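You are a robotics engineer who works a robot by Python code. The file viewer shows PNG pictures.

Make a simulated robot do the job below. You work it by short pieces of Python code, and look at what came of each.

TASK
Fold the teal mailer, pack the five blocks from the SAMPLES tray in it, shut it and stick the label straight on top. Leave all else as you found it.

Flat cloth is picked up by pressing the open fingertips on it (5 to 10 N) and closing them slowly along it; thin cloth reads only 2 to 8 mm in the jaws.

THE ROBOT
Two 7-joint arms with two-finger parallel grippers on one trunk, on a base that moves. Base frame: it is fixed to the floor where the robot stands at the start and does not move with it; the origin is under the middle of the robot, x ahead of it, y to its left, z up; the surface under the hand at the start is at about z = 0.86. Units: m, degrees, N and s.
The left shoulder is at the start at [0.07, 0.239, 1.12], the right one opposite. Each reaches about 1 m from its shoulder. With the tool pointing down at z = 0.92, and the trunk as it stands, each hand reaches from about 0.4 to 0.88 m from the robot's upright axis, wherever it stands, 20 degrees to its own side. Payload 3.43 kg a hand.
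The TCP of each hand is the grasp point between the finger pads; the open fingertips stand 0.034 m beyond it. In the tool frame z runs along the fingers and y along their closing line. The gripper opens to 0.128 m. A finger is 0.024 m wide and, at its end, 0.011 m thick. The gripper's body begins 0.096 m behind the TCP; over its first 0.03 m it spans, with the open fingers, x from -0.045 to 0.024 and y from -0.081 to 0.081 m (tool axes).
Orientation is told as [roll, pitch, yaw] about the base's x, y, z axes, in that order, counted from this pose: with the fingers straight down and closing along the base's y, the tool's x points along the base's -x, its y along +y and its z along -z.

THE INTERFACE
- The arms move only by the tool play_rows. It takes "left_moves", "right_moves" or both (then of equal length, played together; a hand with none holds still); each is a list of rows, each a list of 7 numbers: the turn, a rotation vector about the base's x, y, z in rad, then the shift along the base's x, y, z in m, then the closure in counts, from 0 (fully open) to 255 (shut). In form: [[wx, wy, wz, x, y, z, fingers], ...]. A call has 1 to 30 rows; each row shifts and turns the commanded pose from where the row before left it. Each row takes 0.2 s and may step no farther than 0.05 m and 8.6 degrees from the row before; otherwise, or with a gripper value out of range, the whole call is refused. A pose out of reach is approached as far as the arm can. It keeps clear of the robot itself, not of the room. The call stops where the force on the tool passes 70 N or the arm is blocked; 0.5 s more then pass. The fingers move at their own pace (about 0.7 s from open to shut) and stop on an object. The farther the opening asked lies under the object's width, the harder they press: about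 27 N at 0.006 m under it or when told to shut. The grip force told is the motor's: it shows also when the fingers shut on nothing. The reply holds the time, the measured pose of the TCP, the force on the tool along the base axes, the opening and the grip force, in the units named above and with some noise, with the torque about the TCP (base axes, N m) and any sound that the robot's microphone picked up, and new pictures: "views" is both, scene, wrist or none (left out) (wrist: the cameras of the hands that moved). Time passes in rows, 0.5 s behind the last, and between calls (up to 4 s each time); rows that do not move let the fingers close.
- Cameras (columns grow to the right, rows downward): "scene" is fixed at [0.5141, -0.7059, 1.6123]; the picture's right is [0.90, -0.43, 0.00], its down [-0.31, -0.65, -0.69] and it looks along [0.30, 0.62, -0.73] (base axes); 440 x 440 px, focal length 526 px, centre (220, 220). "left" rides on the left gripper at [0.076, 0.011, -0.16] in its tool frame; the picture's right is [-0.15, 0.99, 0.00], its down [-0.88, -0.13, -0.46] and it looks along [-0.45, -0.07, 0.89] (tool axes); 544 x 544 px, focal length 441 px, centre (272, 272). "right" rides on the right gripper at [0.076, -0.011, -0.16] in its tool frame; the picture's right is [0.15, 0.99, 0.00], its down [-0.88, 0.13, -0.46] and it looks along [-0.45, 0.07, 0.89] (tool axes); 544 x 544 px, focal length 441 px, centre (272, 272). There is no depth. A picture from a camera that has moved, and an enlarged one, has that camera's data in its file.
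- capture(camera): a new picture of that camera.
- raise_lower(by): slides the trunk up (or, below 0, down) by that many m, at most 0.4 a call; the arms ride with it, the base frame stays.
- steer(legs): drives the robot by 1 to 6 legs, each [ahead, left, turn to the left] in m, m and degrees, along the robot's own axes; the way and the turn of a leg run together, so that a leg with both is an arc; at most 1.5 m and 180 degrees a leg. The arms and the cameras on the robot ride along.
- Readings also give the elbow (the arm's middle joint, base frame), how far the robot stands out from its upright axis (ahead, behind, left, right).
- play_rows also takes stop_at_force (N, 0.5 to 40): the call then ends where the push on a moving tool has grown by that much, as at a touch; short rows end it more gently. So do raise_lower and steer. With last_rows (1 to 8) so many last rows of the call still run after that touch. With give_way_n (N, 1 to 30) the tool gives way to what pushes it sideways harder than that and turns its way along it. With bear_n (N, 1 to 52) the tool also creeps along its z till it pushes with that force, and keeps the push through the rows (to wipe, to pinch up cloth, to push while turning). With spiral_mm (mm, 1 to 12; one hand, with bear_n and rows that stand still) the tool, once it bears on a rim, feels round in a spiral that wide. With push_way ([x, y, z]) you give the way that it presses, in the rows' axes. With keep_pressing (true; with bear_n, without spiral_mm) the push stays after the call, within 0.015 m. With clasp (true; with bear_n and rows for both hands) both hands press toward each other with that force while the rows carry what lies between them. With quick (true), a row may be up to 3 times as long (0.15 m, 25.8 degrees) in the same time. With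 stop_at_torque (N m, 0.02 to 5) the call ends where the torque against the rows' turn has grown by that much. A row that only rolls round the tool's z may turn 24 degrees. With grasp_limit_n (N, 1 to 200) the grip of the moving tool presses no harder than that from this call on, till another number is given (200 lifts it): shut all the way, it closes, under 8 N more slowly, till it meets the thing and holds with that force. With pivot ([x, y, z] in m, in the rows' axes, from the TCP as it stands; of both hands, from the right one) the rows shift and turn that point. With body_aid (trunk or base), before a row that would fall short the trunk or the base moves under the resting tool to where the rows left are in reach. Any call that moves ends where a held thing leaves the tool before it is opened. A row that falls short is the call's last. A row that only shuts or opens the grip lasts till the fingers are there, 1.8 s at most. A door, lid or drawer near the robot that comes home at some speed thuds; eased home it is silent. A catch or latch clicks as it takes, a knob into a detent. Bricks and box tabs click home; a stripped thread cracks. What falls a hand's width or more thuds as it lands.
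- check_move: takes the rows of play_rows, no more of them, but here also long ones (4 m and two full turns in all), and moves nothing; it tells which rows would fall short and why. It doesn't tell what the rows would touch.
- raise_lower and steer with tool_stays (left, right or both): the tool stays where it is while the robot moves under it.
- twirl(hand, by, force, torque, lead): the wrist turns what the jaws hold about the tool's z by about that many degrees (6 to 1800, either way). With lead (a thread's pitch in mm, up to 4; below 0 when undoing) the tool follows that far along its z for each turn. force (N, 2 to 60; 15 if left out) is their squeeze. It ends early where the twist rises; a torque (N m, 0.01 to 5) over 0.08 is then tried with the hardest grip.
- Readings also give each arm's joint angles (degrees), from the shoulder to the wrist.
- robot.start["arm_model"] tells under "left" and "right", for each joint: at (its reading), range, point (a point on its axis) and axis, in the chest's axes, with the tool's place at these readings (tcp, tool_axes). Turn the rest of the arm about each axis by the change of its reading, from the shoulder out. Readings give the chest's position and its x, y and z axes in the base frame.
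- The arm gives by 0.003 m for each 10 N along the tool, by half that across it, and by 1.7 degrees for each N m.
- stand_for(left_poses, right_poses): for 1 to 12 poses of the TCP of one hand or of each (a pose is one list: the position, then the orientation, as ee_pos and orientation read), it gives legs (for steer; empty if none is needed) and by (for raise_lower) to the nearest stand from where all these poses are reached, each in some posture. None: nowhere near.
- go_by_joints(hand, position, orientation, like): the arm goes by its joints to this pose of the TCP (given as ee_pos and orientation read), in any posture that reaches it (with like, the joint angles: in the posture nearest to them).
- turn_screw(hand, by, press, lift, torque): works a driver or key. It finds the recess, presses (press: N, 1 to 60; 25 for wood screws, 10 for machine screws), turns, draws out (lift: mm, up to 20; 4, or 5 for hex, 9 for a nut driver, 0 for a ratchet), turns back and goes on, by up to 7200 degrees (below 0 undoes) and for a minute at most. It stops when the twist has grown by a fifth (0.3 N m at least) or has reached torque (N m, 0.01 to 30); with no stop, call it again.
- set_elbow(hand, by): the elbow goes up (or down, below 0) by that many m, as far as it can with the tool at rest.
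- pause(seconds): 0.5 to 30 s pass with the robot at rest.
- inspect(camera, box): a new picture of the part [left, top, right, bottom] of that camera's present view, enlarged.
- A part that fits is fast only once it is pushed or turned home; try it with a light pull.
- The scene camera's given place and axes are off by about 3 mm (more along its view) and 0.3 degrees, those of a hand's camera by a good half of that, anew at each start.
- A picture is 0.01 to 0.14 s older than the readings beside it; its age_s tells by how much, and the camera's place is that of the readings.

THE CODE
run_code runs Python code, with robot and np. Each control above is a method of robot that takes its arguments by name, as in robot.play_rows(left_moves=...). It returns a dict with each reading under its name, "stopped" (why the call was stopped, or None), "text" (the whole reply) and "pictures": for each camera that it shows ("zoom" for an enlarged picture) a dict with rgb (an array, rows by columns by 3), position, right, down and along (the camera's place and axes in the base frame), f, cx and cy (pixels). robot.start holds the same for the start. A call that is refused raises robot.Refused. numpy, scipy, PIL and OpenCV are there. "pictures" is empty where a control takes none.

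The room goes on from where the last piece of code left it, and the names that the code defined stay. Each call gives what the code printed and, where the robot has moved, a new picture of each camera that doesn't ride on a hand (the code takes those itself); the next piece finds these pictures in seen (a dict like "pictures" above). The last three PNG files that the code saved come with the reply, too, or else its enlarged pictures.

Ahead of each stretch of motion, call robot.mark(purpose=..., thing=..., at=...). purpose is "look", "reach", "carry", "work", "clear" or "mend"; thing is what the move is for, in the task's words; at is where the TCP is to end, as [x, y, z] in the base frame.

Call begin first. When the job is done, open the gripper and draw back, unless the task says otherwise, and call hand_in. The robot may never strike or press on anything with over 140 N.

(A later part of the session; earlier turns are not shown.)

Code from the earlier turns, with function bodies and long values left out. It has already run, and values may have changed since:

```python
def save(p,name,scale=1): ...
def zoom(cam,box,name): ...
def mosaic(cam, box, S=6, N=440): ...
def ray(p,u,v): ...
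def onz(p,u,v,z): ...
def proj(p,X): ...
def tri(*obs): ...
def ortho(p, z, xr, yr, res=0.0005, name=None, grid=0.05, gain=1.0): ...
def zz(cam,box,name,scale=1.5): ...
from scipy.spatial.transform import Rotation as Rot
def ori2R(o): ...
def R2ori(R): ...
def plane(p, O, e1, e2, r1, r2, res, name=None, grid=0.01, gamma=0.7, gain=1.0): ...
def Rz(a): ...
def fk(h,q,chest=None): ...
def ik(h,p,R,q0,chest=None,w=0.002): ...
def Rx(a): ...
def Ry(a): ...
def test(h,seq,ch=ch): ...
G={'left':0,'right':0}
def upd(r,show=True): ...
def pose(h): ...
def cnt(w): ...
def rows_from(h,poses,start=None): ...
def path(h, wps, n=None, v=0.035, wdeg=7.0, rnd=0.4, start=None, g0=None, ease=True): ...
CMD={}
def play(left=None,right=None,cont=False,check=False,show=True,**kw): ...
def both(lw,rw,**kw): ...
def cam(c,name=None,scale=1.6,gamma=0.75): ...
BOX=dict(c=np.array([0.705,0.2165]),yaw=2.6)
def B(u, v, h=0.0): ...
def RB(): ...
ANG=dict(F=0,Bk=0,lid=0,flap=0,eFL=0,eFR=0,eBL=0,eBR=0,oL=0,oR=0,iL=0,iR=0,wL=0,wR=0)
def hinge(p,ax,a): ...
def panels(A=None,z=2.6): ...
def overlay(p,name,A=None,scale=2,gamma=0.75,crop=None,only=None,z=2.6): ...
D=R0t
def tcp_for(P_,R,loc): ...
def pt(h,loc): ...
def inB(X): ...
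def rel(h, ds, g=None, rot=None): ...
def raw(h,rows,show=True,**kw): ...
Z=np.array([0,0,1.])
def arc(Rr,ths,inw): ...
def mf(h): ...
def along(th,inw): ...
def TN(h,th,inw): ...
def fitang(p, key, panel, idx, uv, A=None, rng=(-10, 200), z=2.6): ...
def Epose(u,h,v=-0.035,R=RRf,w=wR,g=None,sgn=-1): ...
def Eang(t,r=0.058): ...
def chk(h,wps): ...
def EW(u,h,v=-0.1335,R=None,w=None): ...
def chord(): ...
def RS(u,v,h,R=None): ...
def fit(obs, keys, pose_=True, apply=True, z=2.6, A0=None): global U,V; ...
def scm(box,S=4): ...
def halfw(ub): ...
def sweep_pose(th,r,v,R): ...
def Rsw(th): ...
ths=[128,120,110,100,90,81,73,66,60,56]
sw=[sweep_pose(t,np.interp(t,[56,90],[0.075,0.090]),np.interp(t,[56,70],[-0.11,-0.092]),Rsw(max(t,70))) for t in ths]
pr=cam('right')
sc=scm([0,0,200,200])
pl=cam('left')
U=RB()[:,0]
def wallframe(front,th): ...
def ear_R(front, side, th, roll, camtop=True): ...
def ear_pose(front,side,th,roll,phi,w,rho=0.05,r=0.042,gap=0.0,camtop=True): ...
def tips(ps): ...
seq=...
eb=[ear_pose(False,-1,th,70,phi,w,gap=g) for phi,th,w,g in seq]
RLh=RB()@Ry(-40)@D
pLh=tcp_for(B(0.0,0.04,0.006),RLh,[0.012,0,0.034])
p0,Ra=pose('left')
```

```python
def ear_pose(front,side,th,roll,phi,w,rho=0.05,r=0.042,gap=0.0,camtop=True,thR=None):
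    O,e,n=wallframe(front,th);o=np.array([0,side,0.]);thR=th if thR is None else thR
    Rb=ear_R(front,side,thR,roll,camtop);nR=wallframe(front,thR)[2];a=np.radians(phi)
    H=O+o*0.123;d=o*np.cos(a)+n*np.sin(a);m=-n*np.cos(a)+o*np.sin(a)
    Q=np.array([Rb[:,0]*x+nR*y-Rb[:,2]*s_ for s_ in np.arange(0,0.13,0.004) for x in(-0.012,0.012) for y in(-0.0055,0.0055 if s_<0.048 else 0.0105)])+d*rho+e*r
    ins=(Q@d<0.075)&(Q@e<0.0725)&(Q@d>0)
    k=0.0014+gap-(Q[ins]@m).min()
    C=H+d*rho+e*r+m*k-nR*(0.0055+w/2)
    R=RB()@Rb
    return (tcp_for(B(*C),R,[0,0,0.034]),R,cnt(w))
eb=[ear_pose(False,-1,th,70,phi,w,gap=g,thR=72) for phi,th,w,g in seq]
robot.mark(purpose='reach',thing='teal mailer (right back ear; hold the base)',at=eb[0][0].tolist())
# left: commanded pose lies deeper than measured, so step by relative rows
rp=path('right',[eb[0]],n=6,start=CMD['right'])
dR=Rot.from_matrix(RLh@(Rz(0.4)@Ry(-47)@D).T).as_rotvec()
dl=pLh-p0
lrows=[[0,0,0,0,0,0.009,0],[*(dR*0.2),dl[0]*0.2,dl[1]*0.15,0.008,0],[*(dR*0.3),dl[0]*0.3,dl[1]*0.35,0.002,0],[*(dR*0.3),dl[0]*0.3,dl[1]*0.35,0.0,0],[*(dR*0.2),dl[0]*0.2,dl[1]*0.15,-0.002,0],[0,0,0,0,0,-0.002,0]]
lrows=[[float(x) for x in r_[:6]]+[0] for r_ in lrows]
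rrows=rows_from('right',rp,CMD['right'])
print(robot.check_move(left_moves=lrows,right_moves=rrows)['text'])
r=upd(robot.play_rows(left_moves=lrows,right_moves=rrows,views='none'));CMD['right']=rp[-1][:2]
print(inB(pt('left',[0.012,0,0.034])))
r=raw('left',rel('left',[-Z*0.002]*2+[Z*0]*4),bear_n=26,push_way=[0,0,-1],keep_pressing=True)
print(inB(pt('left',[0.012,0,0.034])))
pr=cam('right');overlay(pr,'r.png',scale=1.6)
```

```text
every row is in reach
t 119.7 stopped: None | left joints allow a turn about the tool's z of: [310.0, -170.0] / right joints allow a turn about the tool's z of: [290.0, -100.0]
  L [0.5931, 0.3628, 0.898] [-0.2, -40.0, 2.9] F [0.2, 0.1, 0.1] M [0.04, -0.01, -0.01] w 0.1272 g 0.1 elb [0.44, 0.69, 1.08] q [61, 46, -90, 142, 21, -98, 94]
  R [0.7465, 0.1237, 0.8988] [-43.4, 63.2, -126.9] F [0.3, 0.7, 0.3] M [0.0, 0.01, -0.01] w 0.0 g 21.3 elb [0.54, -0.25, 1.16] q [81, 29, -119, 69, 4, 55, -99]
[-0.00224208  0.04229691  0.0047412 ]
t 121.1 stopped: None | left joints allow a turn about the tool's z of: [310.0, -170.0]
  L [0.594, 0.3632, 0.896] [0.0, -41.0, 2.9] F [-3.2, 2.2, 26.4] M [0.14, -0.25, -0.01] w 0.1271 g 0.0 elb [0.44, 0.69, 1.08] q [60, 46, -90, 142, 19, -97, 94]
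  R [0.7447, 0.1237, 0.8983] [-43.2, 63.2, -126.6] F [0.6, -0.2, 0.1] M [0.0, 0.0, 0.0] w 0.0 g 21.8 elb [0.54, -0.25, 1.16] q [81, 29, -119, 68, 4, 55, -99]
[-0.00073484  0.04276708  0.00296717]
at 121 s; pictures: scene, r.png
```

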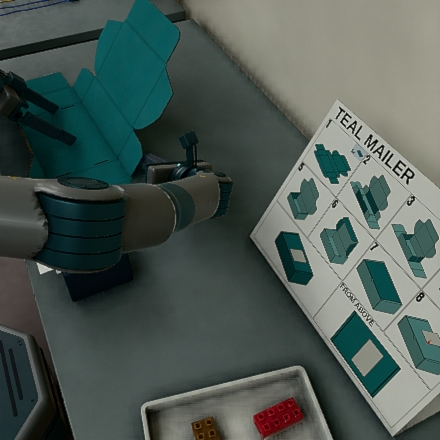

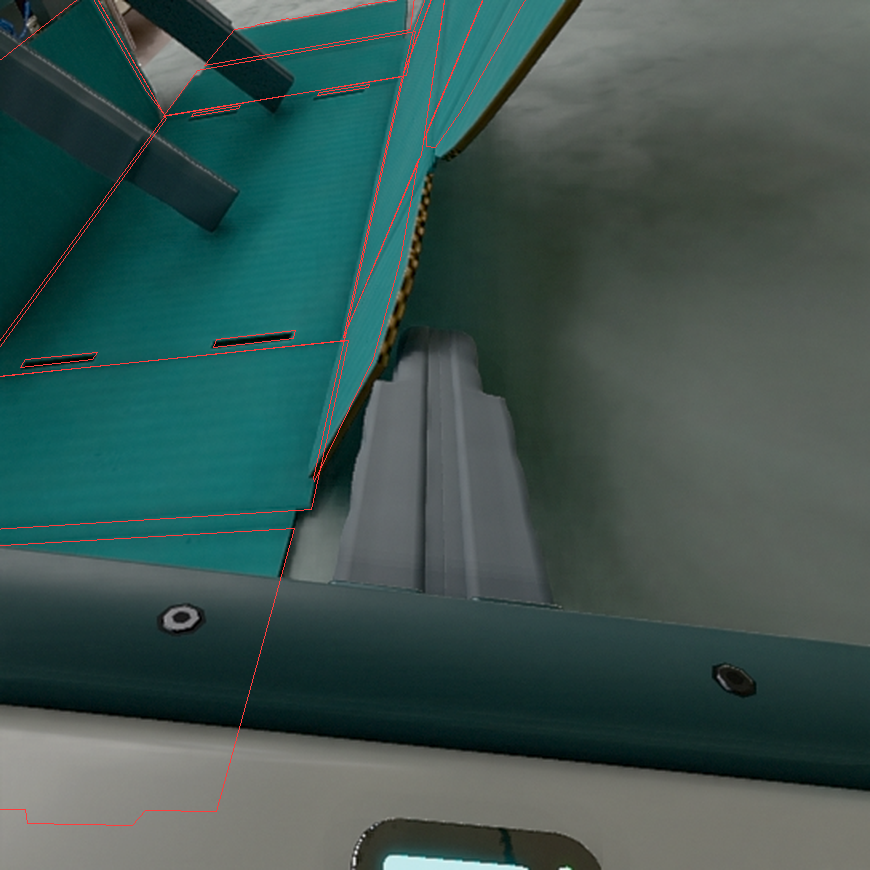

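```python
def delay_grip(ps,g0):
    gs=[g0]+[p[2] for p in ps]
    return [(p[0],p[1],gs[i]) for i,p in enumerate(ps)]+[ps[-1]]
robot.mark(purpose='work',thing='teal mailer (fold the right back ear in)',at=eb[-1][0].tolist())
r=play(right=delay_grip(eb[1:8],255),cont=True)
pr=cam('right');overlay(pr,'r.png',dict(Bk=70,eBR=88),scale=1.6)
sc=scm([0,0,200,200]);overlay(sc,'s.png',dict(Bk=70,eBR=88),scale=1.2)
```

```text
t 123.0 stopped: None | right joints allow a turn about the tool's z of: [290.0, -110.0]
  L [0.5941, 0.3632, 0.896] [0.0, -41.0, 2.9] F [-3.2, 2.3, 26.8] M [0.11, -0.31, 0.06] w 0.1271 g 0.1 elb [0.44, 0.69, 1.07] q [60, 46, -90, 142, 19, -98, 94]
  R [0.7091, 0.165, 0.9172] [-42.9, 63.1, -126.4] F [0.7, -1.4, 0.8] M [0.03, 0.05, 0.05] w 0.075 g 0.3 elb [0.54, -0.26, 1.18] q [84, 30, -119, 80, 5, 45, -98]
at 123 s; pictures: scene, r.png, s.png
```

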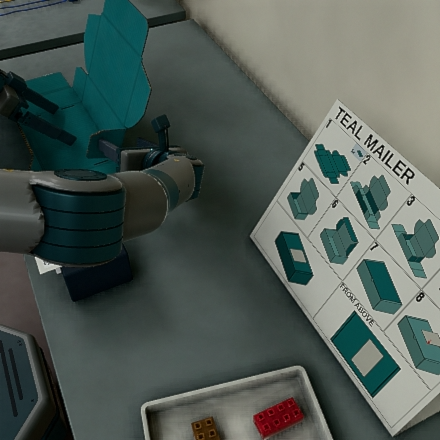

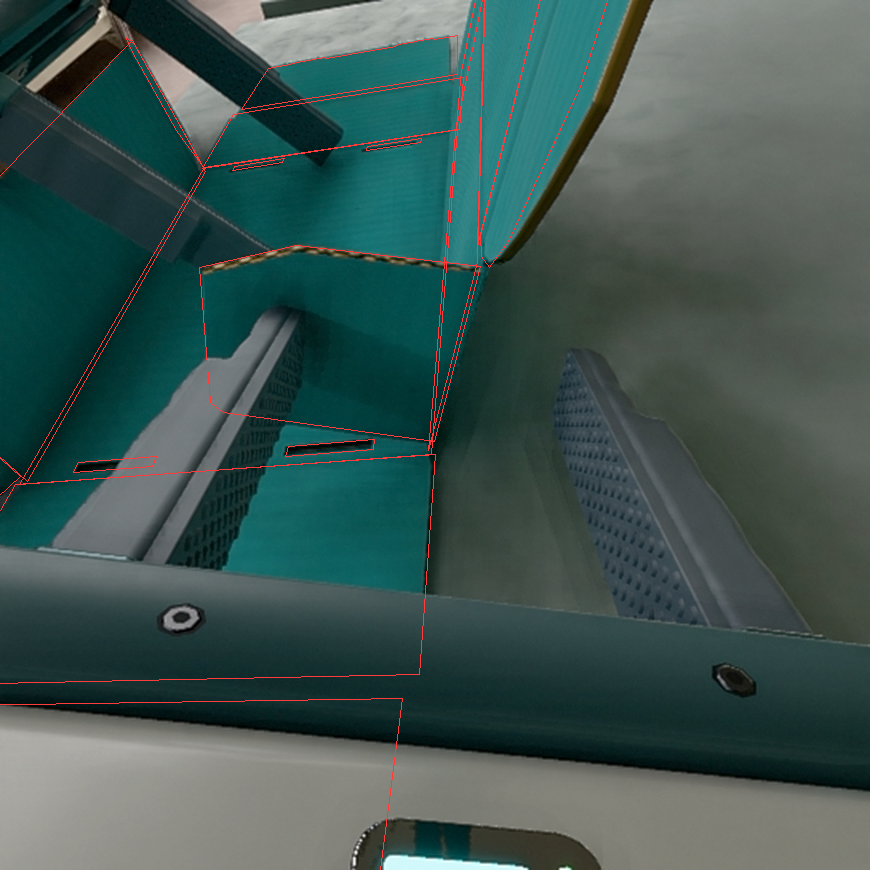

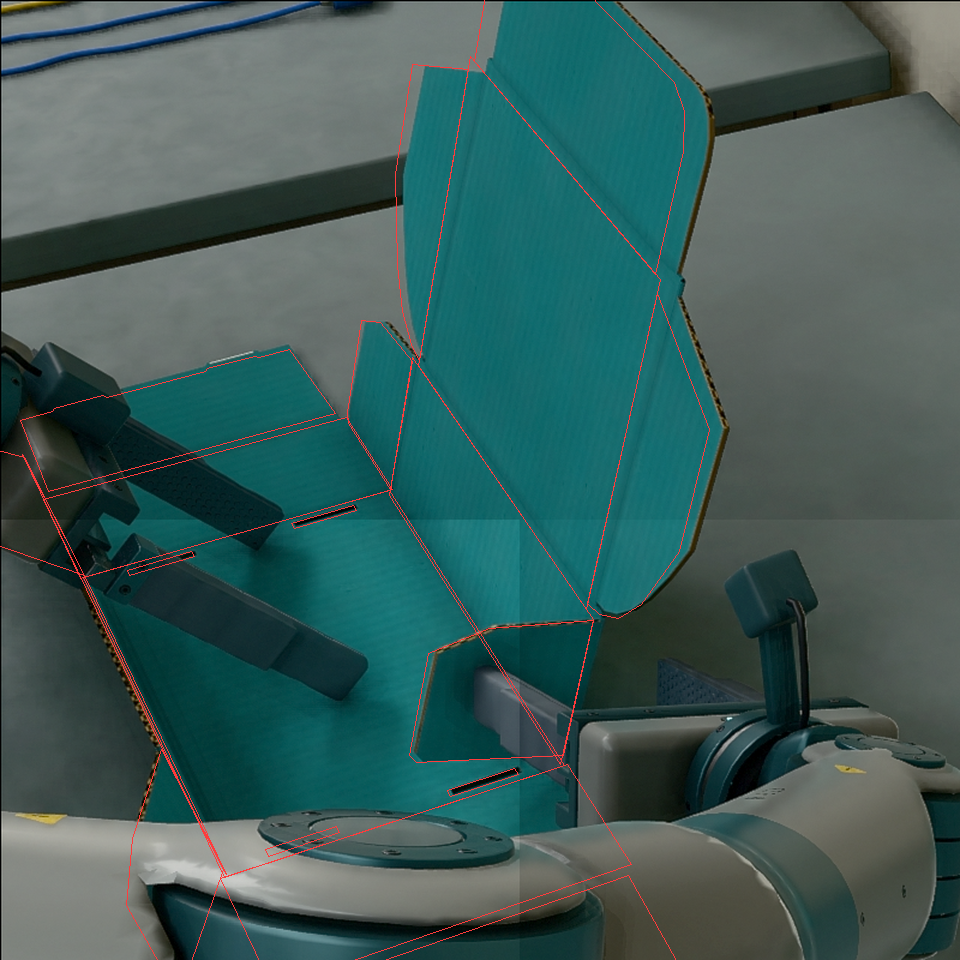

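```python
e2=[ear_pose(False,-1,71,70,phi,w,thR=72) for phi,w in [(102,0.072),(116,0.062),(129,0.052),(141,0.041),(152,0.030),(161,0.021),(168,0.0145)]]
ps=delay_grip(e2,G['right']);ps+=[ps[-1]]*3
r=play(right=ps,cont=True,grasp_limit_n=200)
print(mf('right'))
pr=cam('right');overlay(pr,'r.png',dict(Bk=71,eBR=168),scale=1.6)
```

```text
t 125.8 stopped: None | right joints allow a turn about the tool's z of: [290.0, -110.0]
  L [0.5941, 0.3632, 0.896] [0.0, -41.0, 2.9] F [-2.8, 0.5, 26.1] M [0.14, -0.28, 0.03] w 0.1271 g 0.0 elb [0.44, 0.69, 1.08] q [60, 46, -90, 142, 19, -97, 94]
  R [0.7074, 0.2197, 0.914] [-43.5, 63.3, -127.1] F [0.6, 0.3, -0.3] M [-0.01, -0.01, 0.03] w 0.0126 g 0.6 elb [0.56, -0.22, 1.17] q [83, 24, -118, 79, 7, 40, -98]
[0.17, -0.05, 0.71]
at 126 s; pictures: scene, r.png
```

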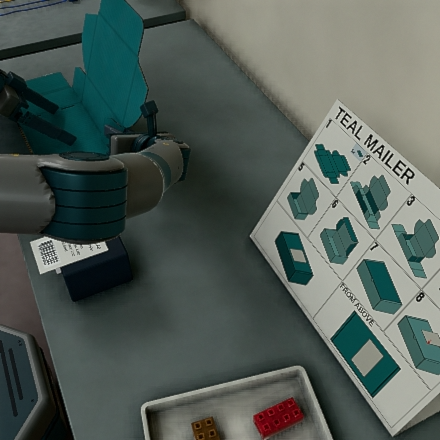

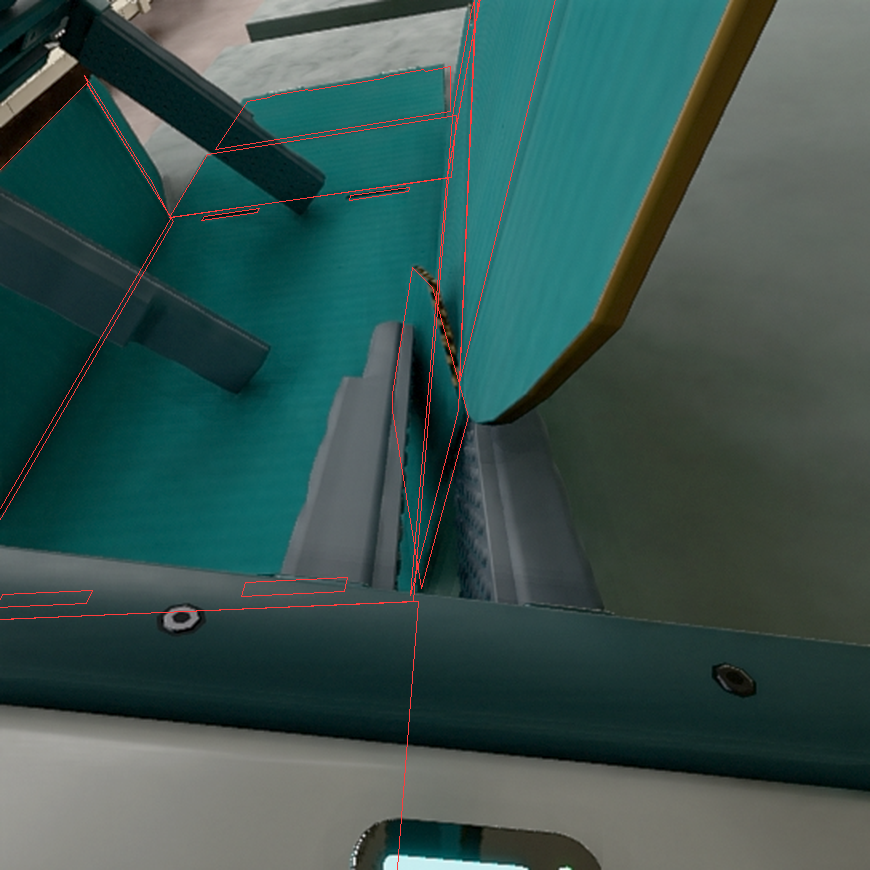

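```python
pz=ear_pose(False,-1,71,70,175,0.0085,thR=72)
r=play(right=[pz]*2,cont=True)
pr0=cam('right');overlay(pr0,'r0.png',dict(Bk=71,eBR=175),scale=1.6)
e3=[ear_pose(False,-1,th,70,phi,w,thR=72) for phi,th,w in [(160,70,0.025),(140,67,0.047),(120,64,0.065),(100,62,0.078),(85,60,0.08),(72,58,0.08)]]
robot.mark(purpose='clear',thing='teal mailer (right back ear)',at=e3[-1][0].tolist())
r=play(right=e3,cont=True)
pr=cam('right');overlay(pr,'r.png',dict(Bk=57,eBR=88),scale=1.6)
sc=scm([0,0,200,200]);overlay(sc,'s.png',dict(Bk=57,eBR=88),scale=1.2)
```

```text
t 126.4 stopped: None | right joints allow a turn about the tool's z of: [290.0, -110.0]
  L [0.5941, 0.3632, 0.896] [0.0, -41.0, 2.9] F [-2.0, 3.0, 26.8] M [0.14, -0.25, -0.02] w 0.1271 g 0.0 elb [0.44, 0.69, 1.07] q [60, 46, -90, 142, 19, -97, 94]
  R [0.709, 0.2199, 0.914] [-44.3, 63.4, -127.5] F [-1.0, -2.7, 2.2] M [0.22, 0.17, 0.26] w 0.0095 g 6.7 elb [0.56, -0.22, 1.17] q [83, 24, -118, 78, 7, 42, -98]
t 128.3 stopped: None | right joints allow a turn about the tool's z of: [290.0, -110.0]
  L [0.5941, 0.3632, 0.896] [0.0, -41.0, 2.9] F [-3.6, 1.6, 26.5] M [0.11, -0.24, 0.01] w 0.1271 g 0.0 elb [0.44, 0.69, 1.07] q [60, 46, -90, 142, 19, -97, 94]
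  R [0.7281, 0.1501, 0.9186] [-43.5, 63.2, -127.2] F [0.1, -0.3, -0.1] M [-0.03, -0.02, -0.02] w 0.0796 g 0.0 elb [0.54, -0.25, 1.18] q [84, 29, -120, 75, 6, 49, -98]
at 128 s; pictures: scene, r0.png, r.png, s.png
```

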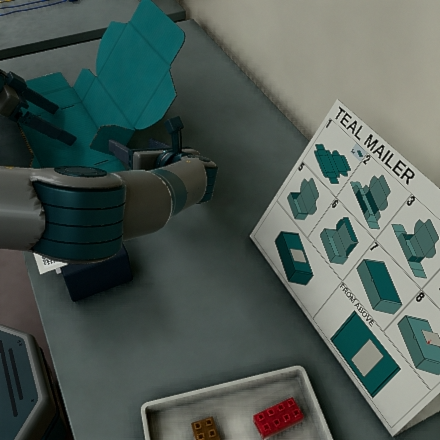

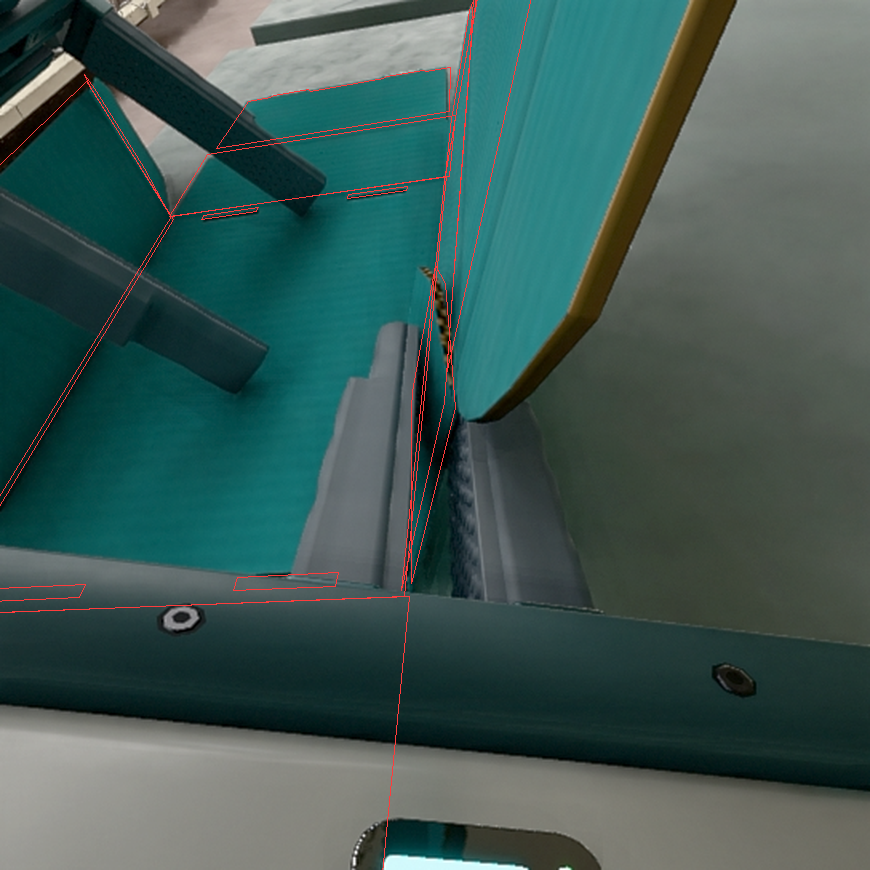

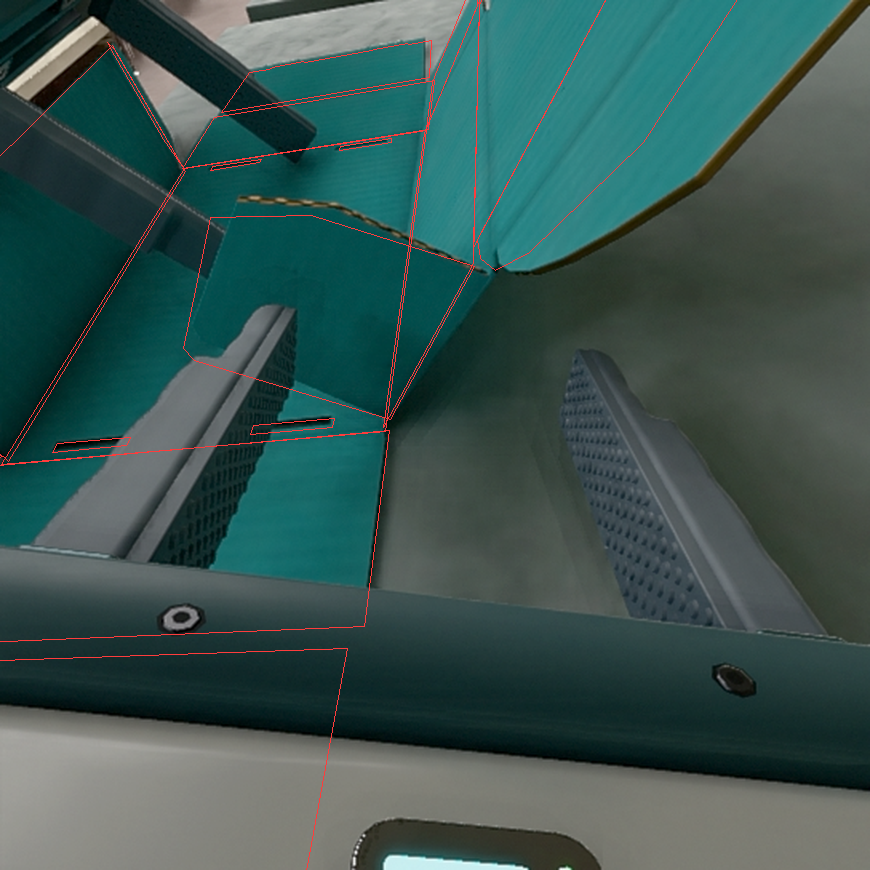

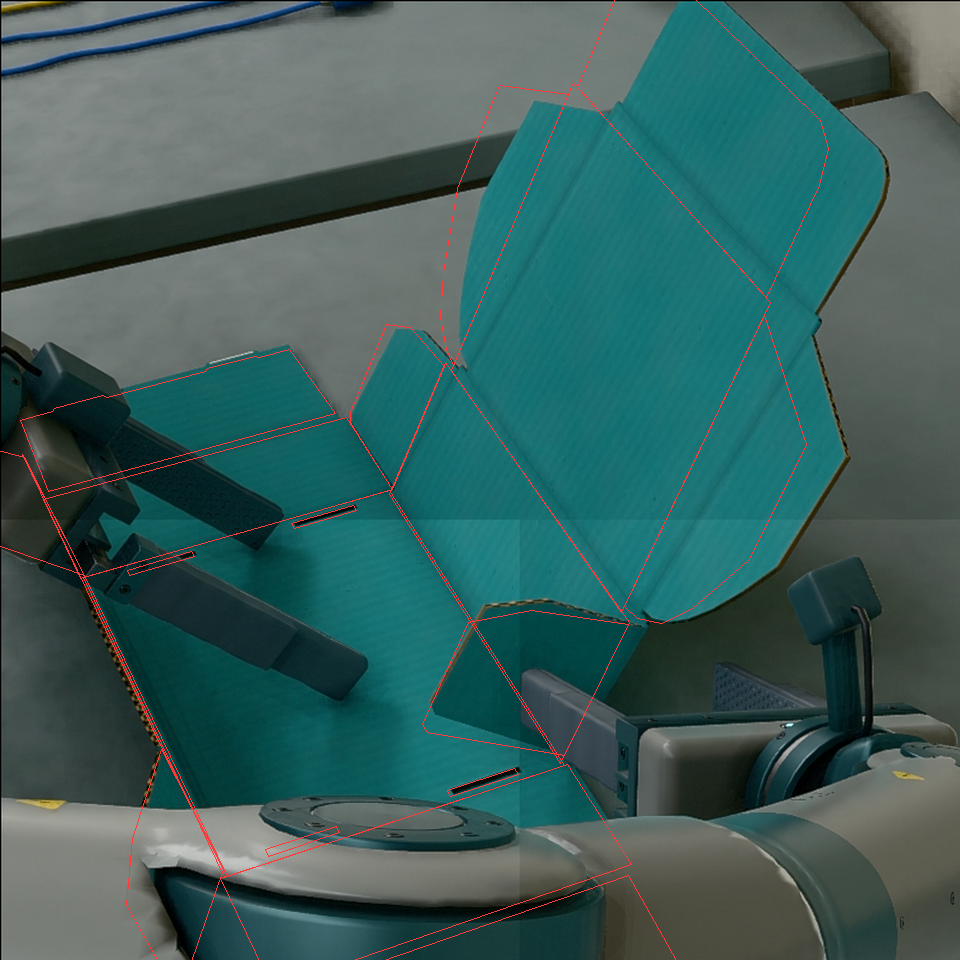

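```python
fit([(sc,1.2,'wL',5,(534,101)),(sc,1.2,'wR',5,(847,457)),(sc,1.2,'lid',1,(820,320)),(sc,1.2,'lid',2,(617,102)),(sc,1.2,'eBL',3,(398,329)),(pr,1.6,'wR',4,(700,177)),
     (sc,1.2,'eBR',3,(483,604)),(sc,1.2,'eBR',4,(548,598)),(pr,1.6,'eBR',3,(238,196)),(pr,1.6,'eBR',4,(338,201))],['Bk','lid','eBR'],pose_=False,A0=dict(Bk=50,eBR=88))
overlay(pr,'r.png',scale=1.6)
```

```text
c [0.6102 0.3212] yaw 2.99 {'Bk': 51.9, 'lid': -1.3, 'eBR': 93.2} res mm [ 0.7  0.5 -0.6  1.1 -1.9  0.5 -0.6  0.3 -1.1 -0.4  2.4  0.5 -0.8  0.6
 -1.2  1.3  1.2 -0.3  1.   1.3]
at 128 s; pictures: r.png
```

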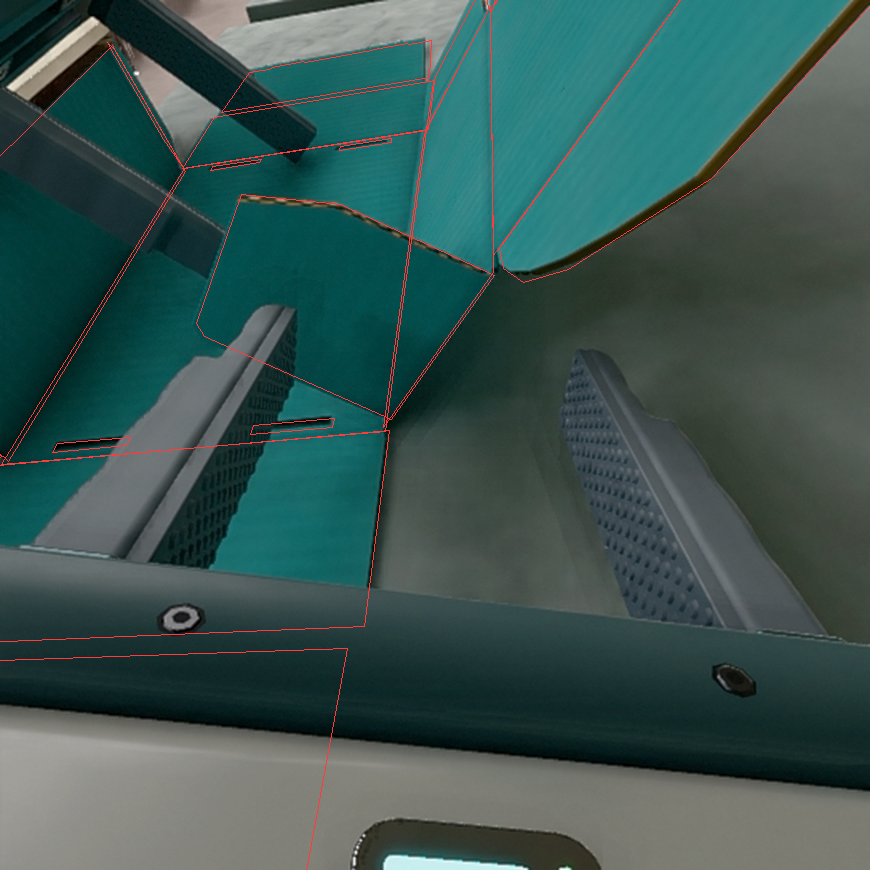

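```python
def tipose(u,v,h,Rb,w=0.0):
    R=RB()@Rb;return (tcp_for(B(u,v,h),R,[0,0,0.034]),R,cnt(w))
seqF=[(-33,82,0.0,0.006),(-24,86,0.0,0),(-12,89,0.0,0),(0,90,0.0,0),(14,90,0.006,0),(28,90,0.02,0),(43,89,0.04,0),(58,88,0.058,0),(73,87,0.07,0),(88,86,0.075,0),(102,85,0.072,0),(116,85,0.062,0),(129,85,0.052,0),(141,85,0.041,0),(152,85,0.030,0),(161,85,0.021,0),(167,85,0.0155,0)]
ef=[ear_pose(True,-1,th,45,phi,w,r=0.034,gap=g,thR=86) for phi,th,w,g in seqF]
tips(ef)
Rf=ear_R(True,-1,86,45)
appr=path('right',[tipose(0.06,-0.185,0.06,ear_R(False,-1,85,50),0.03),tipose(-0.06,-0.218,0.055,Rf),tipose(-0.15,-0.212,0.048,Rf),ef[0]],start=CMD['right'],v=0.03)
print(len(appr))
r=play(right=appr,cont=True,check=True)
```

```text
[-0.143 -0.148  0.027] [-0.143 -0.148  0.027] wrist [ 0.472 -0.029  1.082] 0.0
[-0.124 -0.161  0.032] [-0.124 -0.161  0.032] wrist [ 0.491 -0.042  1.087] 0.0
[-0.107 -0.169  0.035] [-0.107 -0.169  0.035] wrist [ 0.508 -0.049  1.089] 0.0
[-0.092 -0.173  0.035] [-0.092 -0.173  0.035] wrist [ 0.523 -0.052  1.089] 0.0
[-0.087 -0.173  0.035] [-0.081 -0.173  0.035] wrist [ 0.532 -0.052  1.089] 0.006
[-0.09  -0.172  0.034] [-0.07  -0.172  0.035] wrist [ 0.536 -0.05   1.089] 0.02
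[-0.099 -0.167  0.033] [-0.059 -0.167  0.036] wrist [ 0.536 -0.045  1.088] 0.04
[-0.108 -0.159  0.032] [-0.05  -0.159  0.036] wrist [ 0.536 -0.037  1.089] 0.058
[-0.112 -0.148  0.033] [-0.042 -0.148  0.037] wrist [ 0.537 -0.026  1.089] 0.07
[-0.113 -0.135  0.033] [-0.038 -0.135  0.038] wrist [ 0.539 -0.013  1.09 ] 0.075
[-0.109 -0.123  0.034] [-0.037 -0.123  0.039] wrist [ 5.400e-01 -1.000e-03  1.091e+00] 0.072
[-0.1   -0.111  0.035] [-0.038 -0.111  0.039] wrist [0.544 0.011 1.091] 0.062
[-0.094 -0.1    0.035] [-0.042 -0.1    0.039] wrist [0.544 0.022 1.091] 0.052
[-0.089 -0.091  0.036] [-0.048 -0.091  0.038] wrist [0.543 0.031 1.091] 0.041
[-0.086 -0.084  0.036] [-0.056 -0.084  0.038] wrist [0.541 0.038 1.091] 0.03
[-0.084 -0.079  0.036] [-0.063 -0.079  0.037] wrist [0.537 0.043 1.091] 0.021
[-0.084 -0.076  0.036] [-0.068 -0.076  0.037] wrist [0.535 0.046 1.09 ] 0.015
14
CHECK 14 rows: every row is in reach
at 128 s; pictures: scene
```

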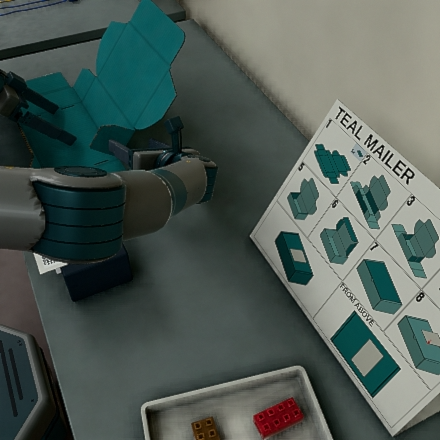

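```python
robot.mark(purpose='reach',thing='teal mailer (right front ear)',at=ef[0][0].tolist())
r=play(right=appr,cont=True)
pr=cam('right');overlay(pr,'r.png',scale=1.6)
```

```text
t 134.8 stopped: None | right joints allow a turn about the tool's z of: [210.0, -220.0]
  L [0.5941, 0.3632, 0.896] [0.0, -41.0, 2.9] F [-2.2, 2.1, 26.1] M [0.11, -0.24, -0.02] w 0.1271 g 0.0 elb [0.44, 0.69, 1.08] q [60, 46, -90, 142, 19, -97, 94]
  R [0.4741, 0.1435, 0.9109] [5.6, 44.6, -82.9] F [-0.5, -0.2, 0.6] M [0.0, -0.01, 0.02] w 0.0002 g 19.7 elb [0.42, -0.36, 1.05] q [53, 46, -77, 137, -116, 54, -9]
at 135 s; pictures: scene, r.png
```

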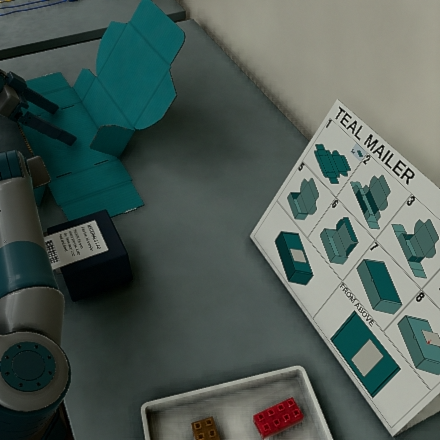

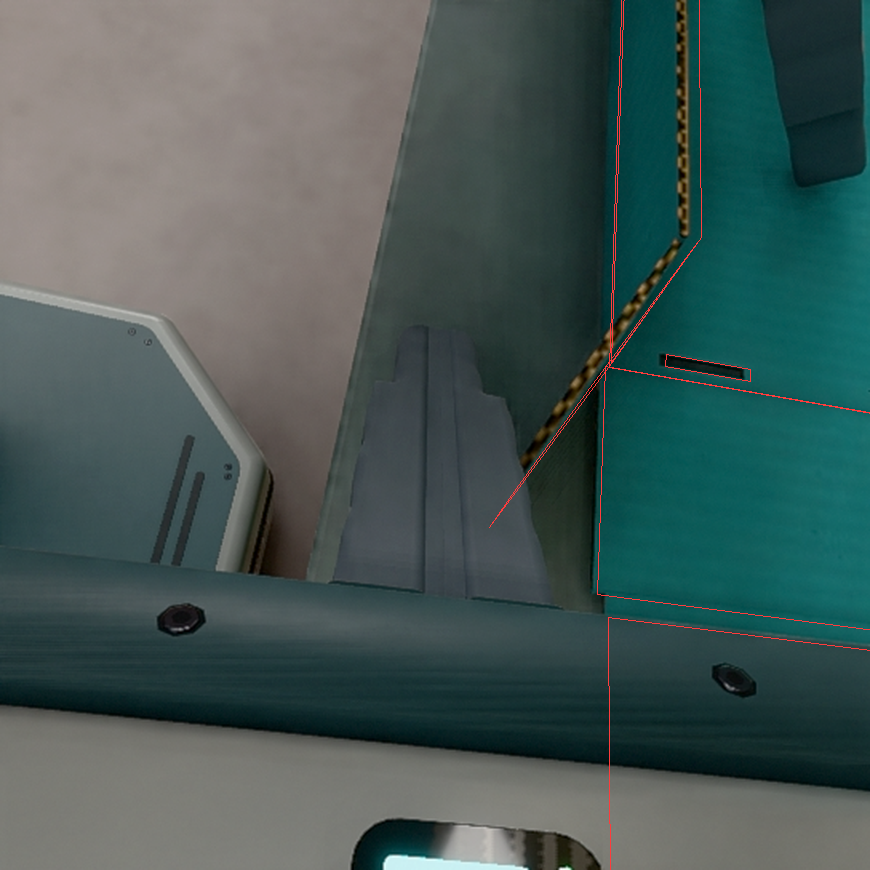

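```python
robot.mark(purpose='work',thing='teal mailer (fold the right front ear in)',at=ef[-1][0].tolist())
ps=delay_grip(ef[1:],255);ps+=[ps[-1]]*2
r=play(right=ps,cont=True)
print(mf('right'))
pr=cam('right');overlay(pr,'r.png',dict(F=85,eFR=167),scale=1.6)
```

```text
t 139.3 stopped: None | right joints allow a turn about the tool's z of: [210.0, -230.0]
  L [0.5942, 0.3632, 0.896] [0.0, -41.0, 2.9] F [-3.1, 2.8, 26.0] M [0.14, -0.25, -0.04] w 0.1271 g 0.1 elb [0.44, 0.69, 1.08] q [60, 46, -90, 142, 19, -97, 94]
  R [0.537, 0.2186, 0.9212] [5.6, 44.6, -83.0] F [-1.0, 0.6, 1.3] M [-0.04, -0.02, -0.04] w 0.0159 g 0.7 elb [0.48, -0.28, 1.05] q [58, 34, -78, 125, -113, 55, -9]
[-0.32, 0.13, 0.2]
at 139 s; pictures: scene, r.png
```

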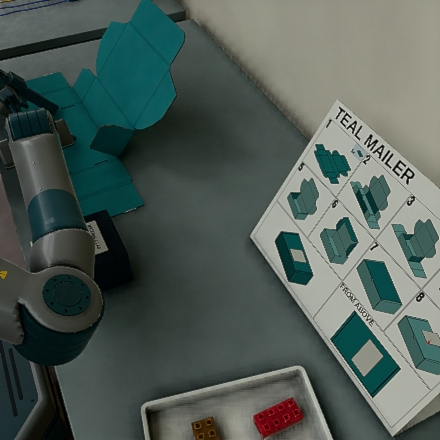

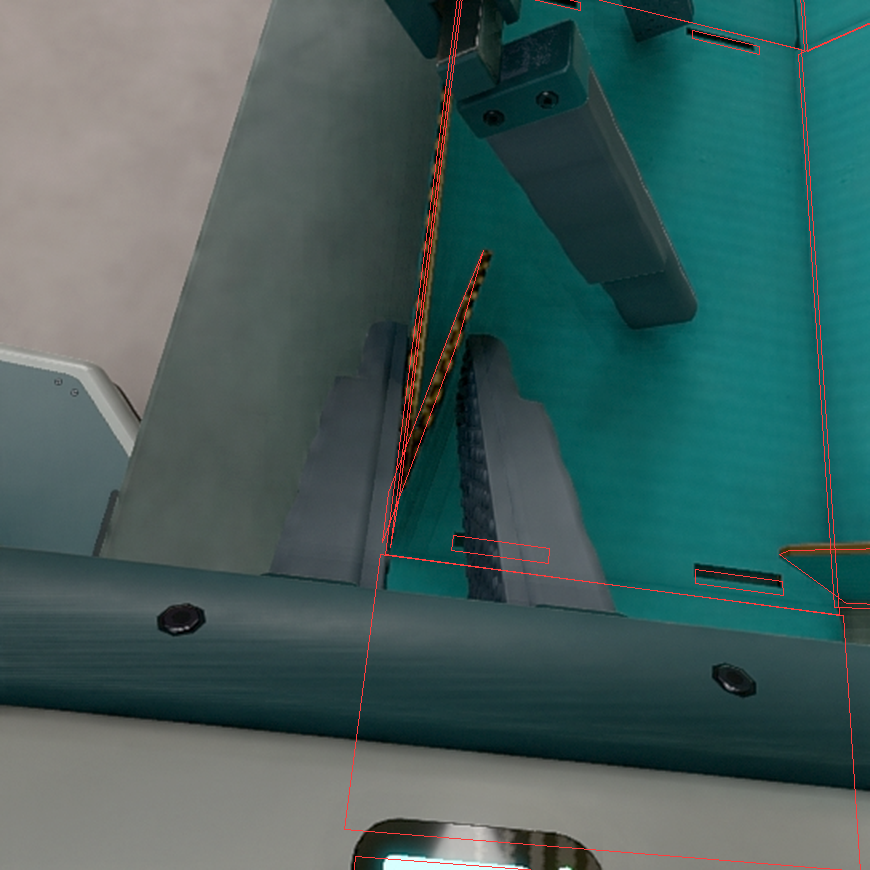

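```python
pz=ear_pose(True,-1,85,45,169.5,0.0122,r=0.034,thR=86)
r=play(right=[pz]*2,cont=True)
e3=[ear_pose(True,-1,th,45,phi,w,r=0.034,thR=86) for phi,th,w in [(155,84,0.03),(135,83,0.052),(115,82,0.068),(97,82,0.078),(82,82,0.08),(70,82,0.078)]]
robot.mark(purpose='clear',thing='teal mailer (right front ear)',at=e3[-1][0].tolist())
r=play(right=e3,cont=True)
pr=cam('right');overlay(pr,'r.png',dict(F=81,eFR=90),scale=1.6)
```

```text
t 139.9 stopped: None | right joints allow a turn about the tool's z of: [210.0, -230.0]
  L [0.5942, 0.3632, 0.896] [0.0, -41.0, 2.9] F [-2.8, 1.9, 26.2] M [0.11, -0.25, 0.05] w 0.1271 g 0.2 elb [0.44, 0.69, 1.08] q [60, 46, -90, 141, 19, -97, 94]
  R [0.536, 0.2174, 0.9203] [5.5, 44.6, -83.0] F [-1.5, -1.4, -2.0] M [-0.07, 0.02, 0.03] w 0.0107 g 2.3 elb [0.48, -0.28, 1.05] q [58, 34, -78, 125, -113, 55, -8]
t 141.7 stopped: None | right joints allow a turn about the tool's z of: [200.0, -160.0]
  L [0.5942, 0.3632, 0.896] [0.0, -41.0, 2.9] F [-3.3, 2.5, 26.3] M [0.11, -0.26, 0.03] w 0.1271 g 0.1 elb [0.44, 0.69, 1.08] q [60, 46, -90, 141, 19, -97, 94]
  R [0.5315, 0.1434, 0.9229] [5.6, 44.6, -83.0] F [-0.1, -0.4, 0.6] M [0.01, 0.0, 0.02] w 0.078 g 0.1 elb [0.44, -0.35, 1.07] q [58, 45, -77, 129, -106, 52, -17]
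at 142 s; pictures: scene, r.png
```

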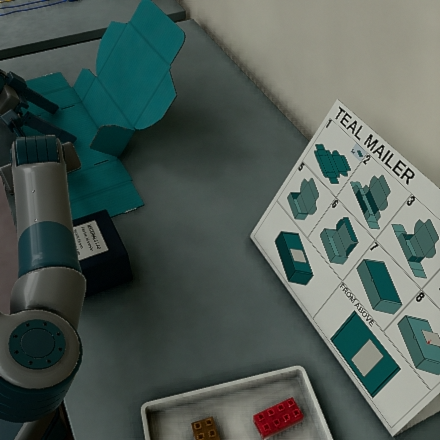

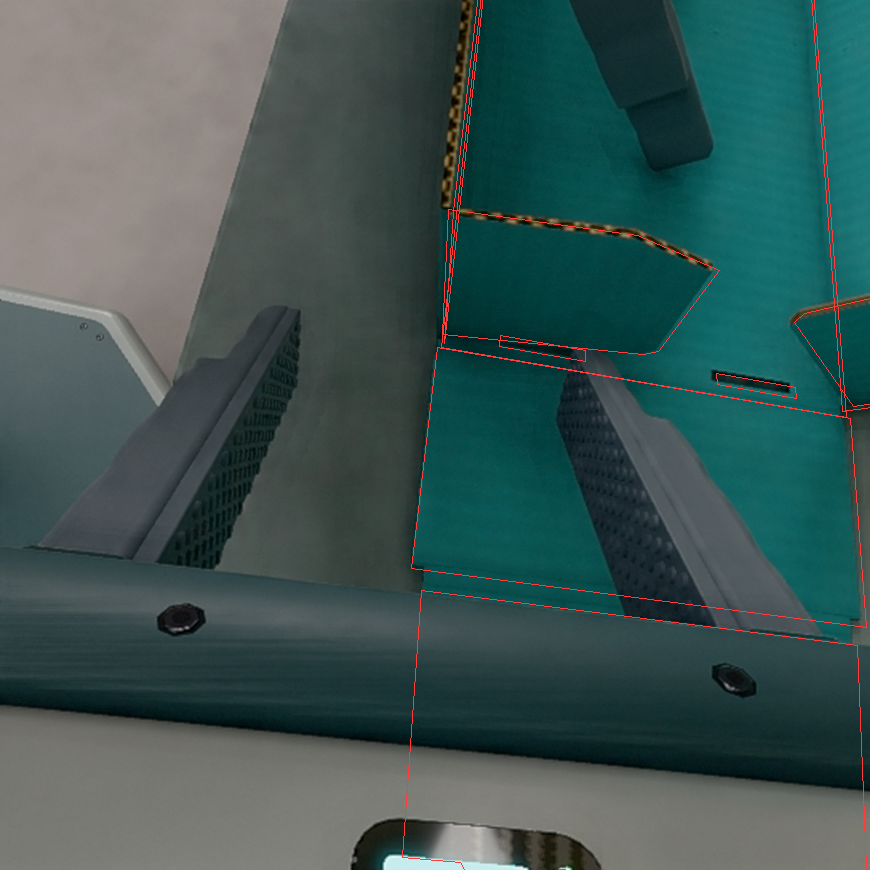

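```python
ANG.update(F=80,eFR=90)
o,d=ray(sc,888/1.2,55/1.2);print('2nd table corner',o+d*(1.115-o[0])/d[0])
o,d=ray(sc,888/1.2,92/1.2);print('2nd table under',o+d*(1.115-o[0])/d[0])
for z_ in [0.9]:
    print('edge',onz(sc,0,245/1.2,z_),'cable',onz(sc,0,75/1.2,z_),onz(sc,350/1.2,8/1.2,z_))
RRh=RB()@Ry(-53)@D
def RH(u,h,w=0.09,R=None,v=-0.123): 
    R=RRh if R is None else R
    return (tcp_for(B(u,v,h),R,[0,0,0.034]),R,cnt(w))
efl=[ear_pose(True,1,max(th,88) if phi>-30 else 88,45,phi,w,r=0.034,gap=g,thR=88) for phi,th,w,g in seqF]
Rfl=ear_R(True,1,88,45)
def midR(Ra,Rb,t): return Rot.from_rotvec(Rot.from_matrix(Rb@Ra.T).as_rotvec()*t).as_matrix()@Ra
p0,Ra=pose('left');Lcmd=(p0-[0,0,0.009],RB()@Ry(-40)@D)
Ra_b=RB().T@Lcmd[1]
lw=[tipose(0.02,0.07,0.115,midR(Ra_b,Rfl,0.15),0.07),tipose(-0.07,0.15,0.125,midR(Ra_b,Rfl,0.65),0.0),tipose(-0.155,0.175,0.10,Rfl),(efl[0][0]-U*0.004,efl[0][1],255)]
Rr_b=RB().T@CMD['right'][1];Rh_b=Ry(-53)@D
rw=[tipose(-0.06,-0.16,0.115,midR(Rr_b,Rh_b,0.25),0.08),tipose(-0.015,-0.135,0.115,midR(Rr_b,Rh_b,0.85),0.09),RH(0.004,0.065),RH(0.014,0.026)]
lp=path('left',lw,start=Lcmd,wdeg=8,n=20);rp=path('right',rw,start=CMD['right'],wdeg=8,n=20)
CMD['left']=Lcmd
r=play(left=lp,right=rp,cont=True,check=True)
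```

```text
2nd table corner [1.115      0.80641794 0.85961023]
2nd table under [1.115      0.80972186 0.8328887 ]
edge [0.54200944 0.72391719 0.9       ] cable [0.57797555 0.93727943 0.9       ] [0.79704689 0.93641084 0.9       ]
CHECK 20 rows: every row is in reach
at 142 s; pictures: scene
```

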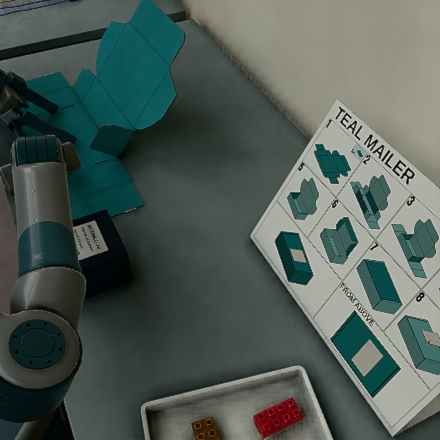

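```python
robot.mark(purpose='reach',thing='teal mailer (left front ear; hold at the right ears)',at=lw[-1][0].tolist())
r=play(left=lp,right=rp,cont=True)
print(inB(pt('left',[0,0,0.034])),inB(pt('right',[0,0,0.034])))
pr=cam('right');overlay(pr,'r.png',scale=1.6)
pl=cam('left');overlay(pl,'l.png',scale=1.6)
sc=scm([0,0,200,220]);overlay(sc,'s.png',scale=1.2)
```

```text
t 146.8 stopped: None | left joints allow a turn about the tool's z of: [270.0, -60.0] / right joints allow a turn about the tool's z of: [240.0, -160.0]
  L [0.46, 0.4862, 0.9152] [-2.7, 44.9, 91.1] F [1.2, 0.2, -0.7] M [0.0, 0.02, 0.02] w 0.0001 g 18.8 elb [0.19, 0.84, 1.22] q [44, 89, -72, 128, 117, -42, 107]
  R [0.6034, 0.1981, 0.9085] [-0.9, -53.1, 3.3] F [0.6, 0.3, 0.6] M [0.02, 0.03, -0.01] w 0.0894 g 0.1 elb [0.59, -0.05, 1.23] q [91, 0, -126, 128, -151, 100, -43]
[-0.14056888  0.14860663  0.03164318] [ 0.0139684  -0.1229656   0.02858823]
at 147 s; pictures: scene, r.png, l.png, s.png
```

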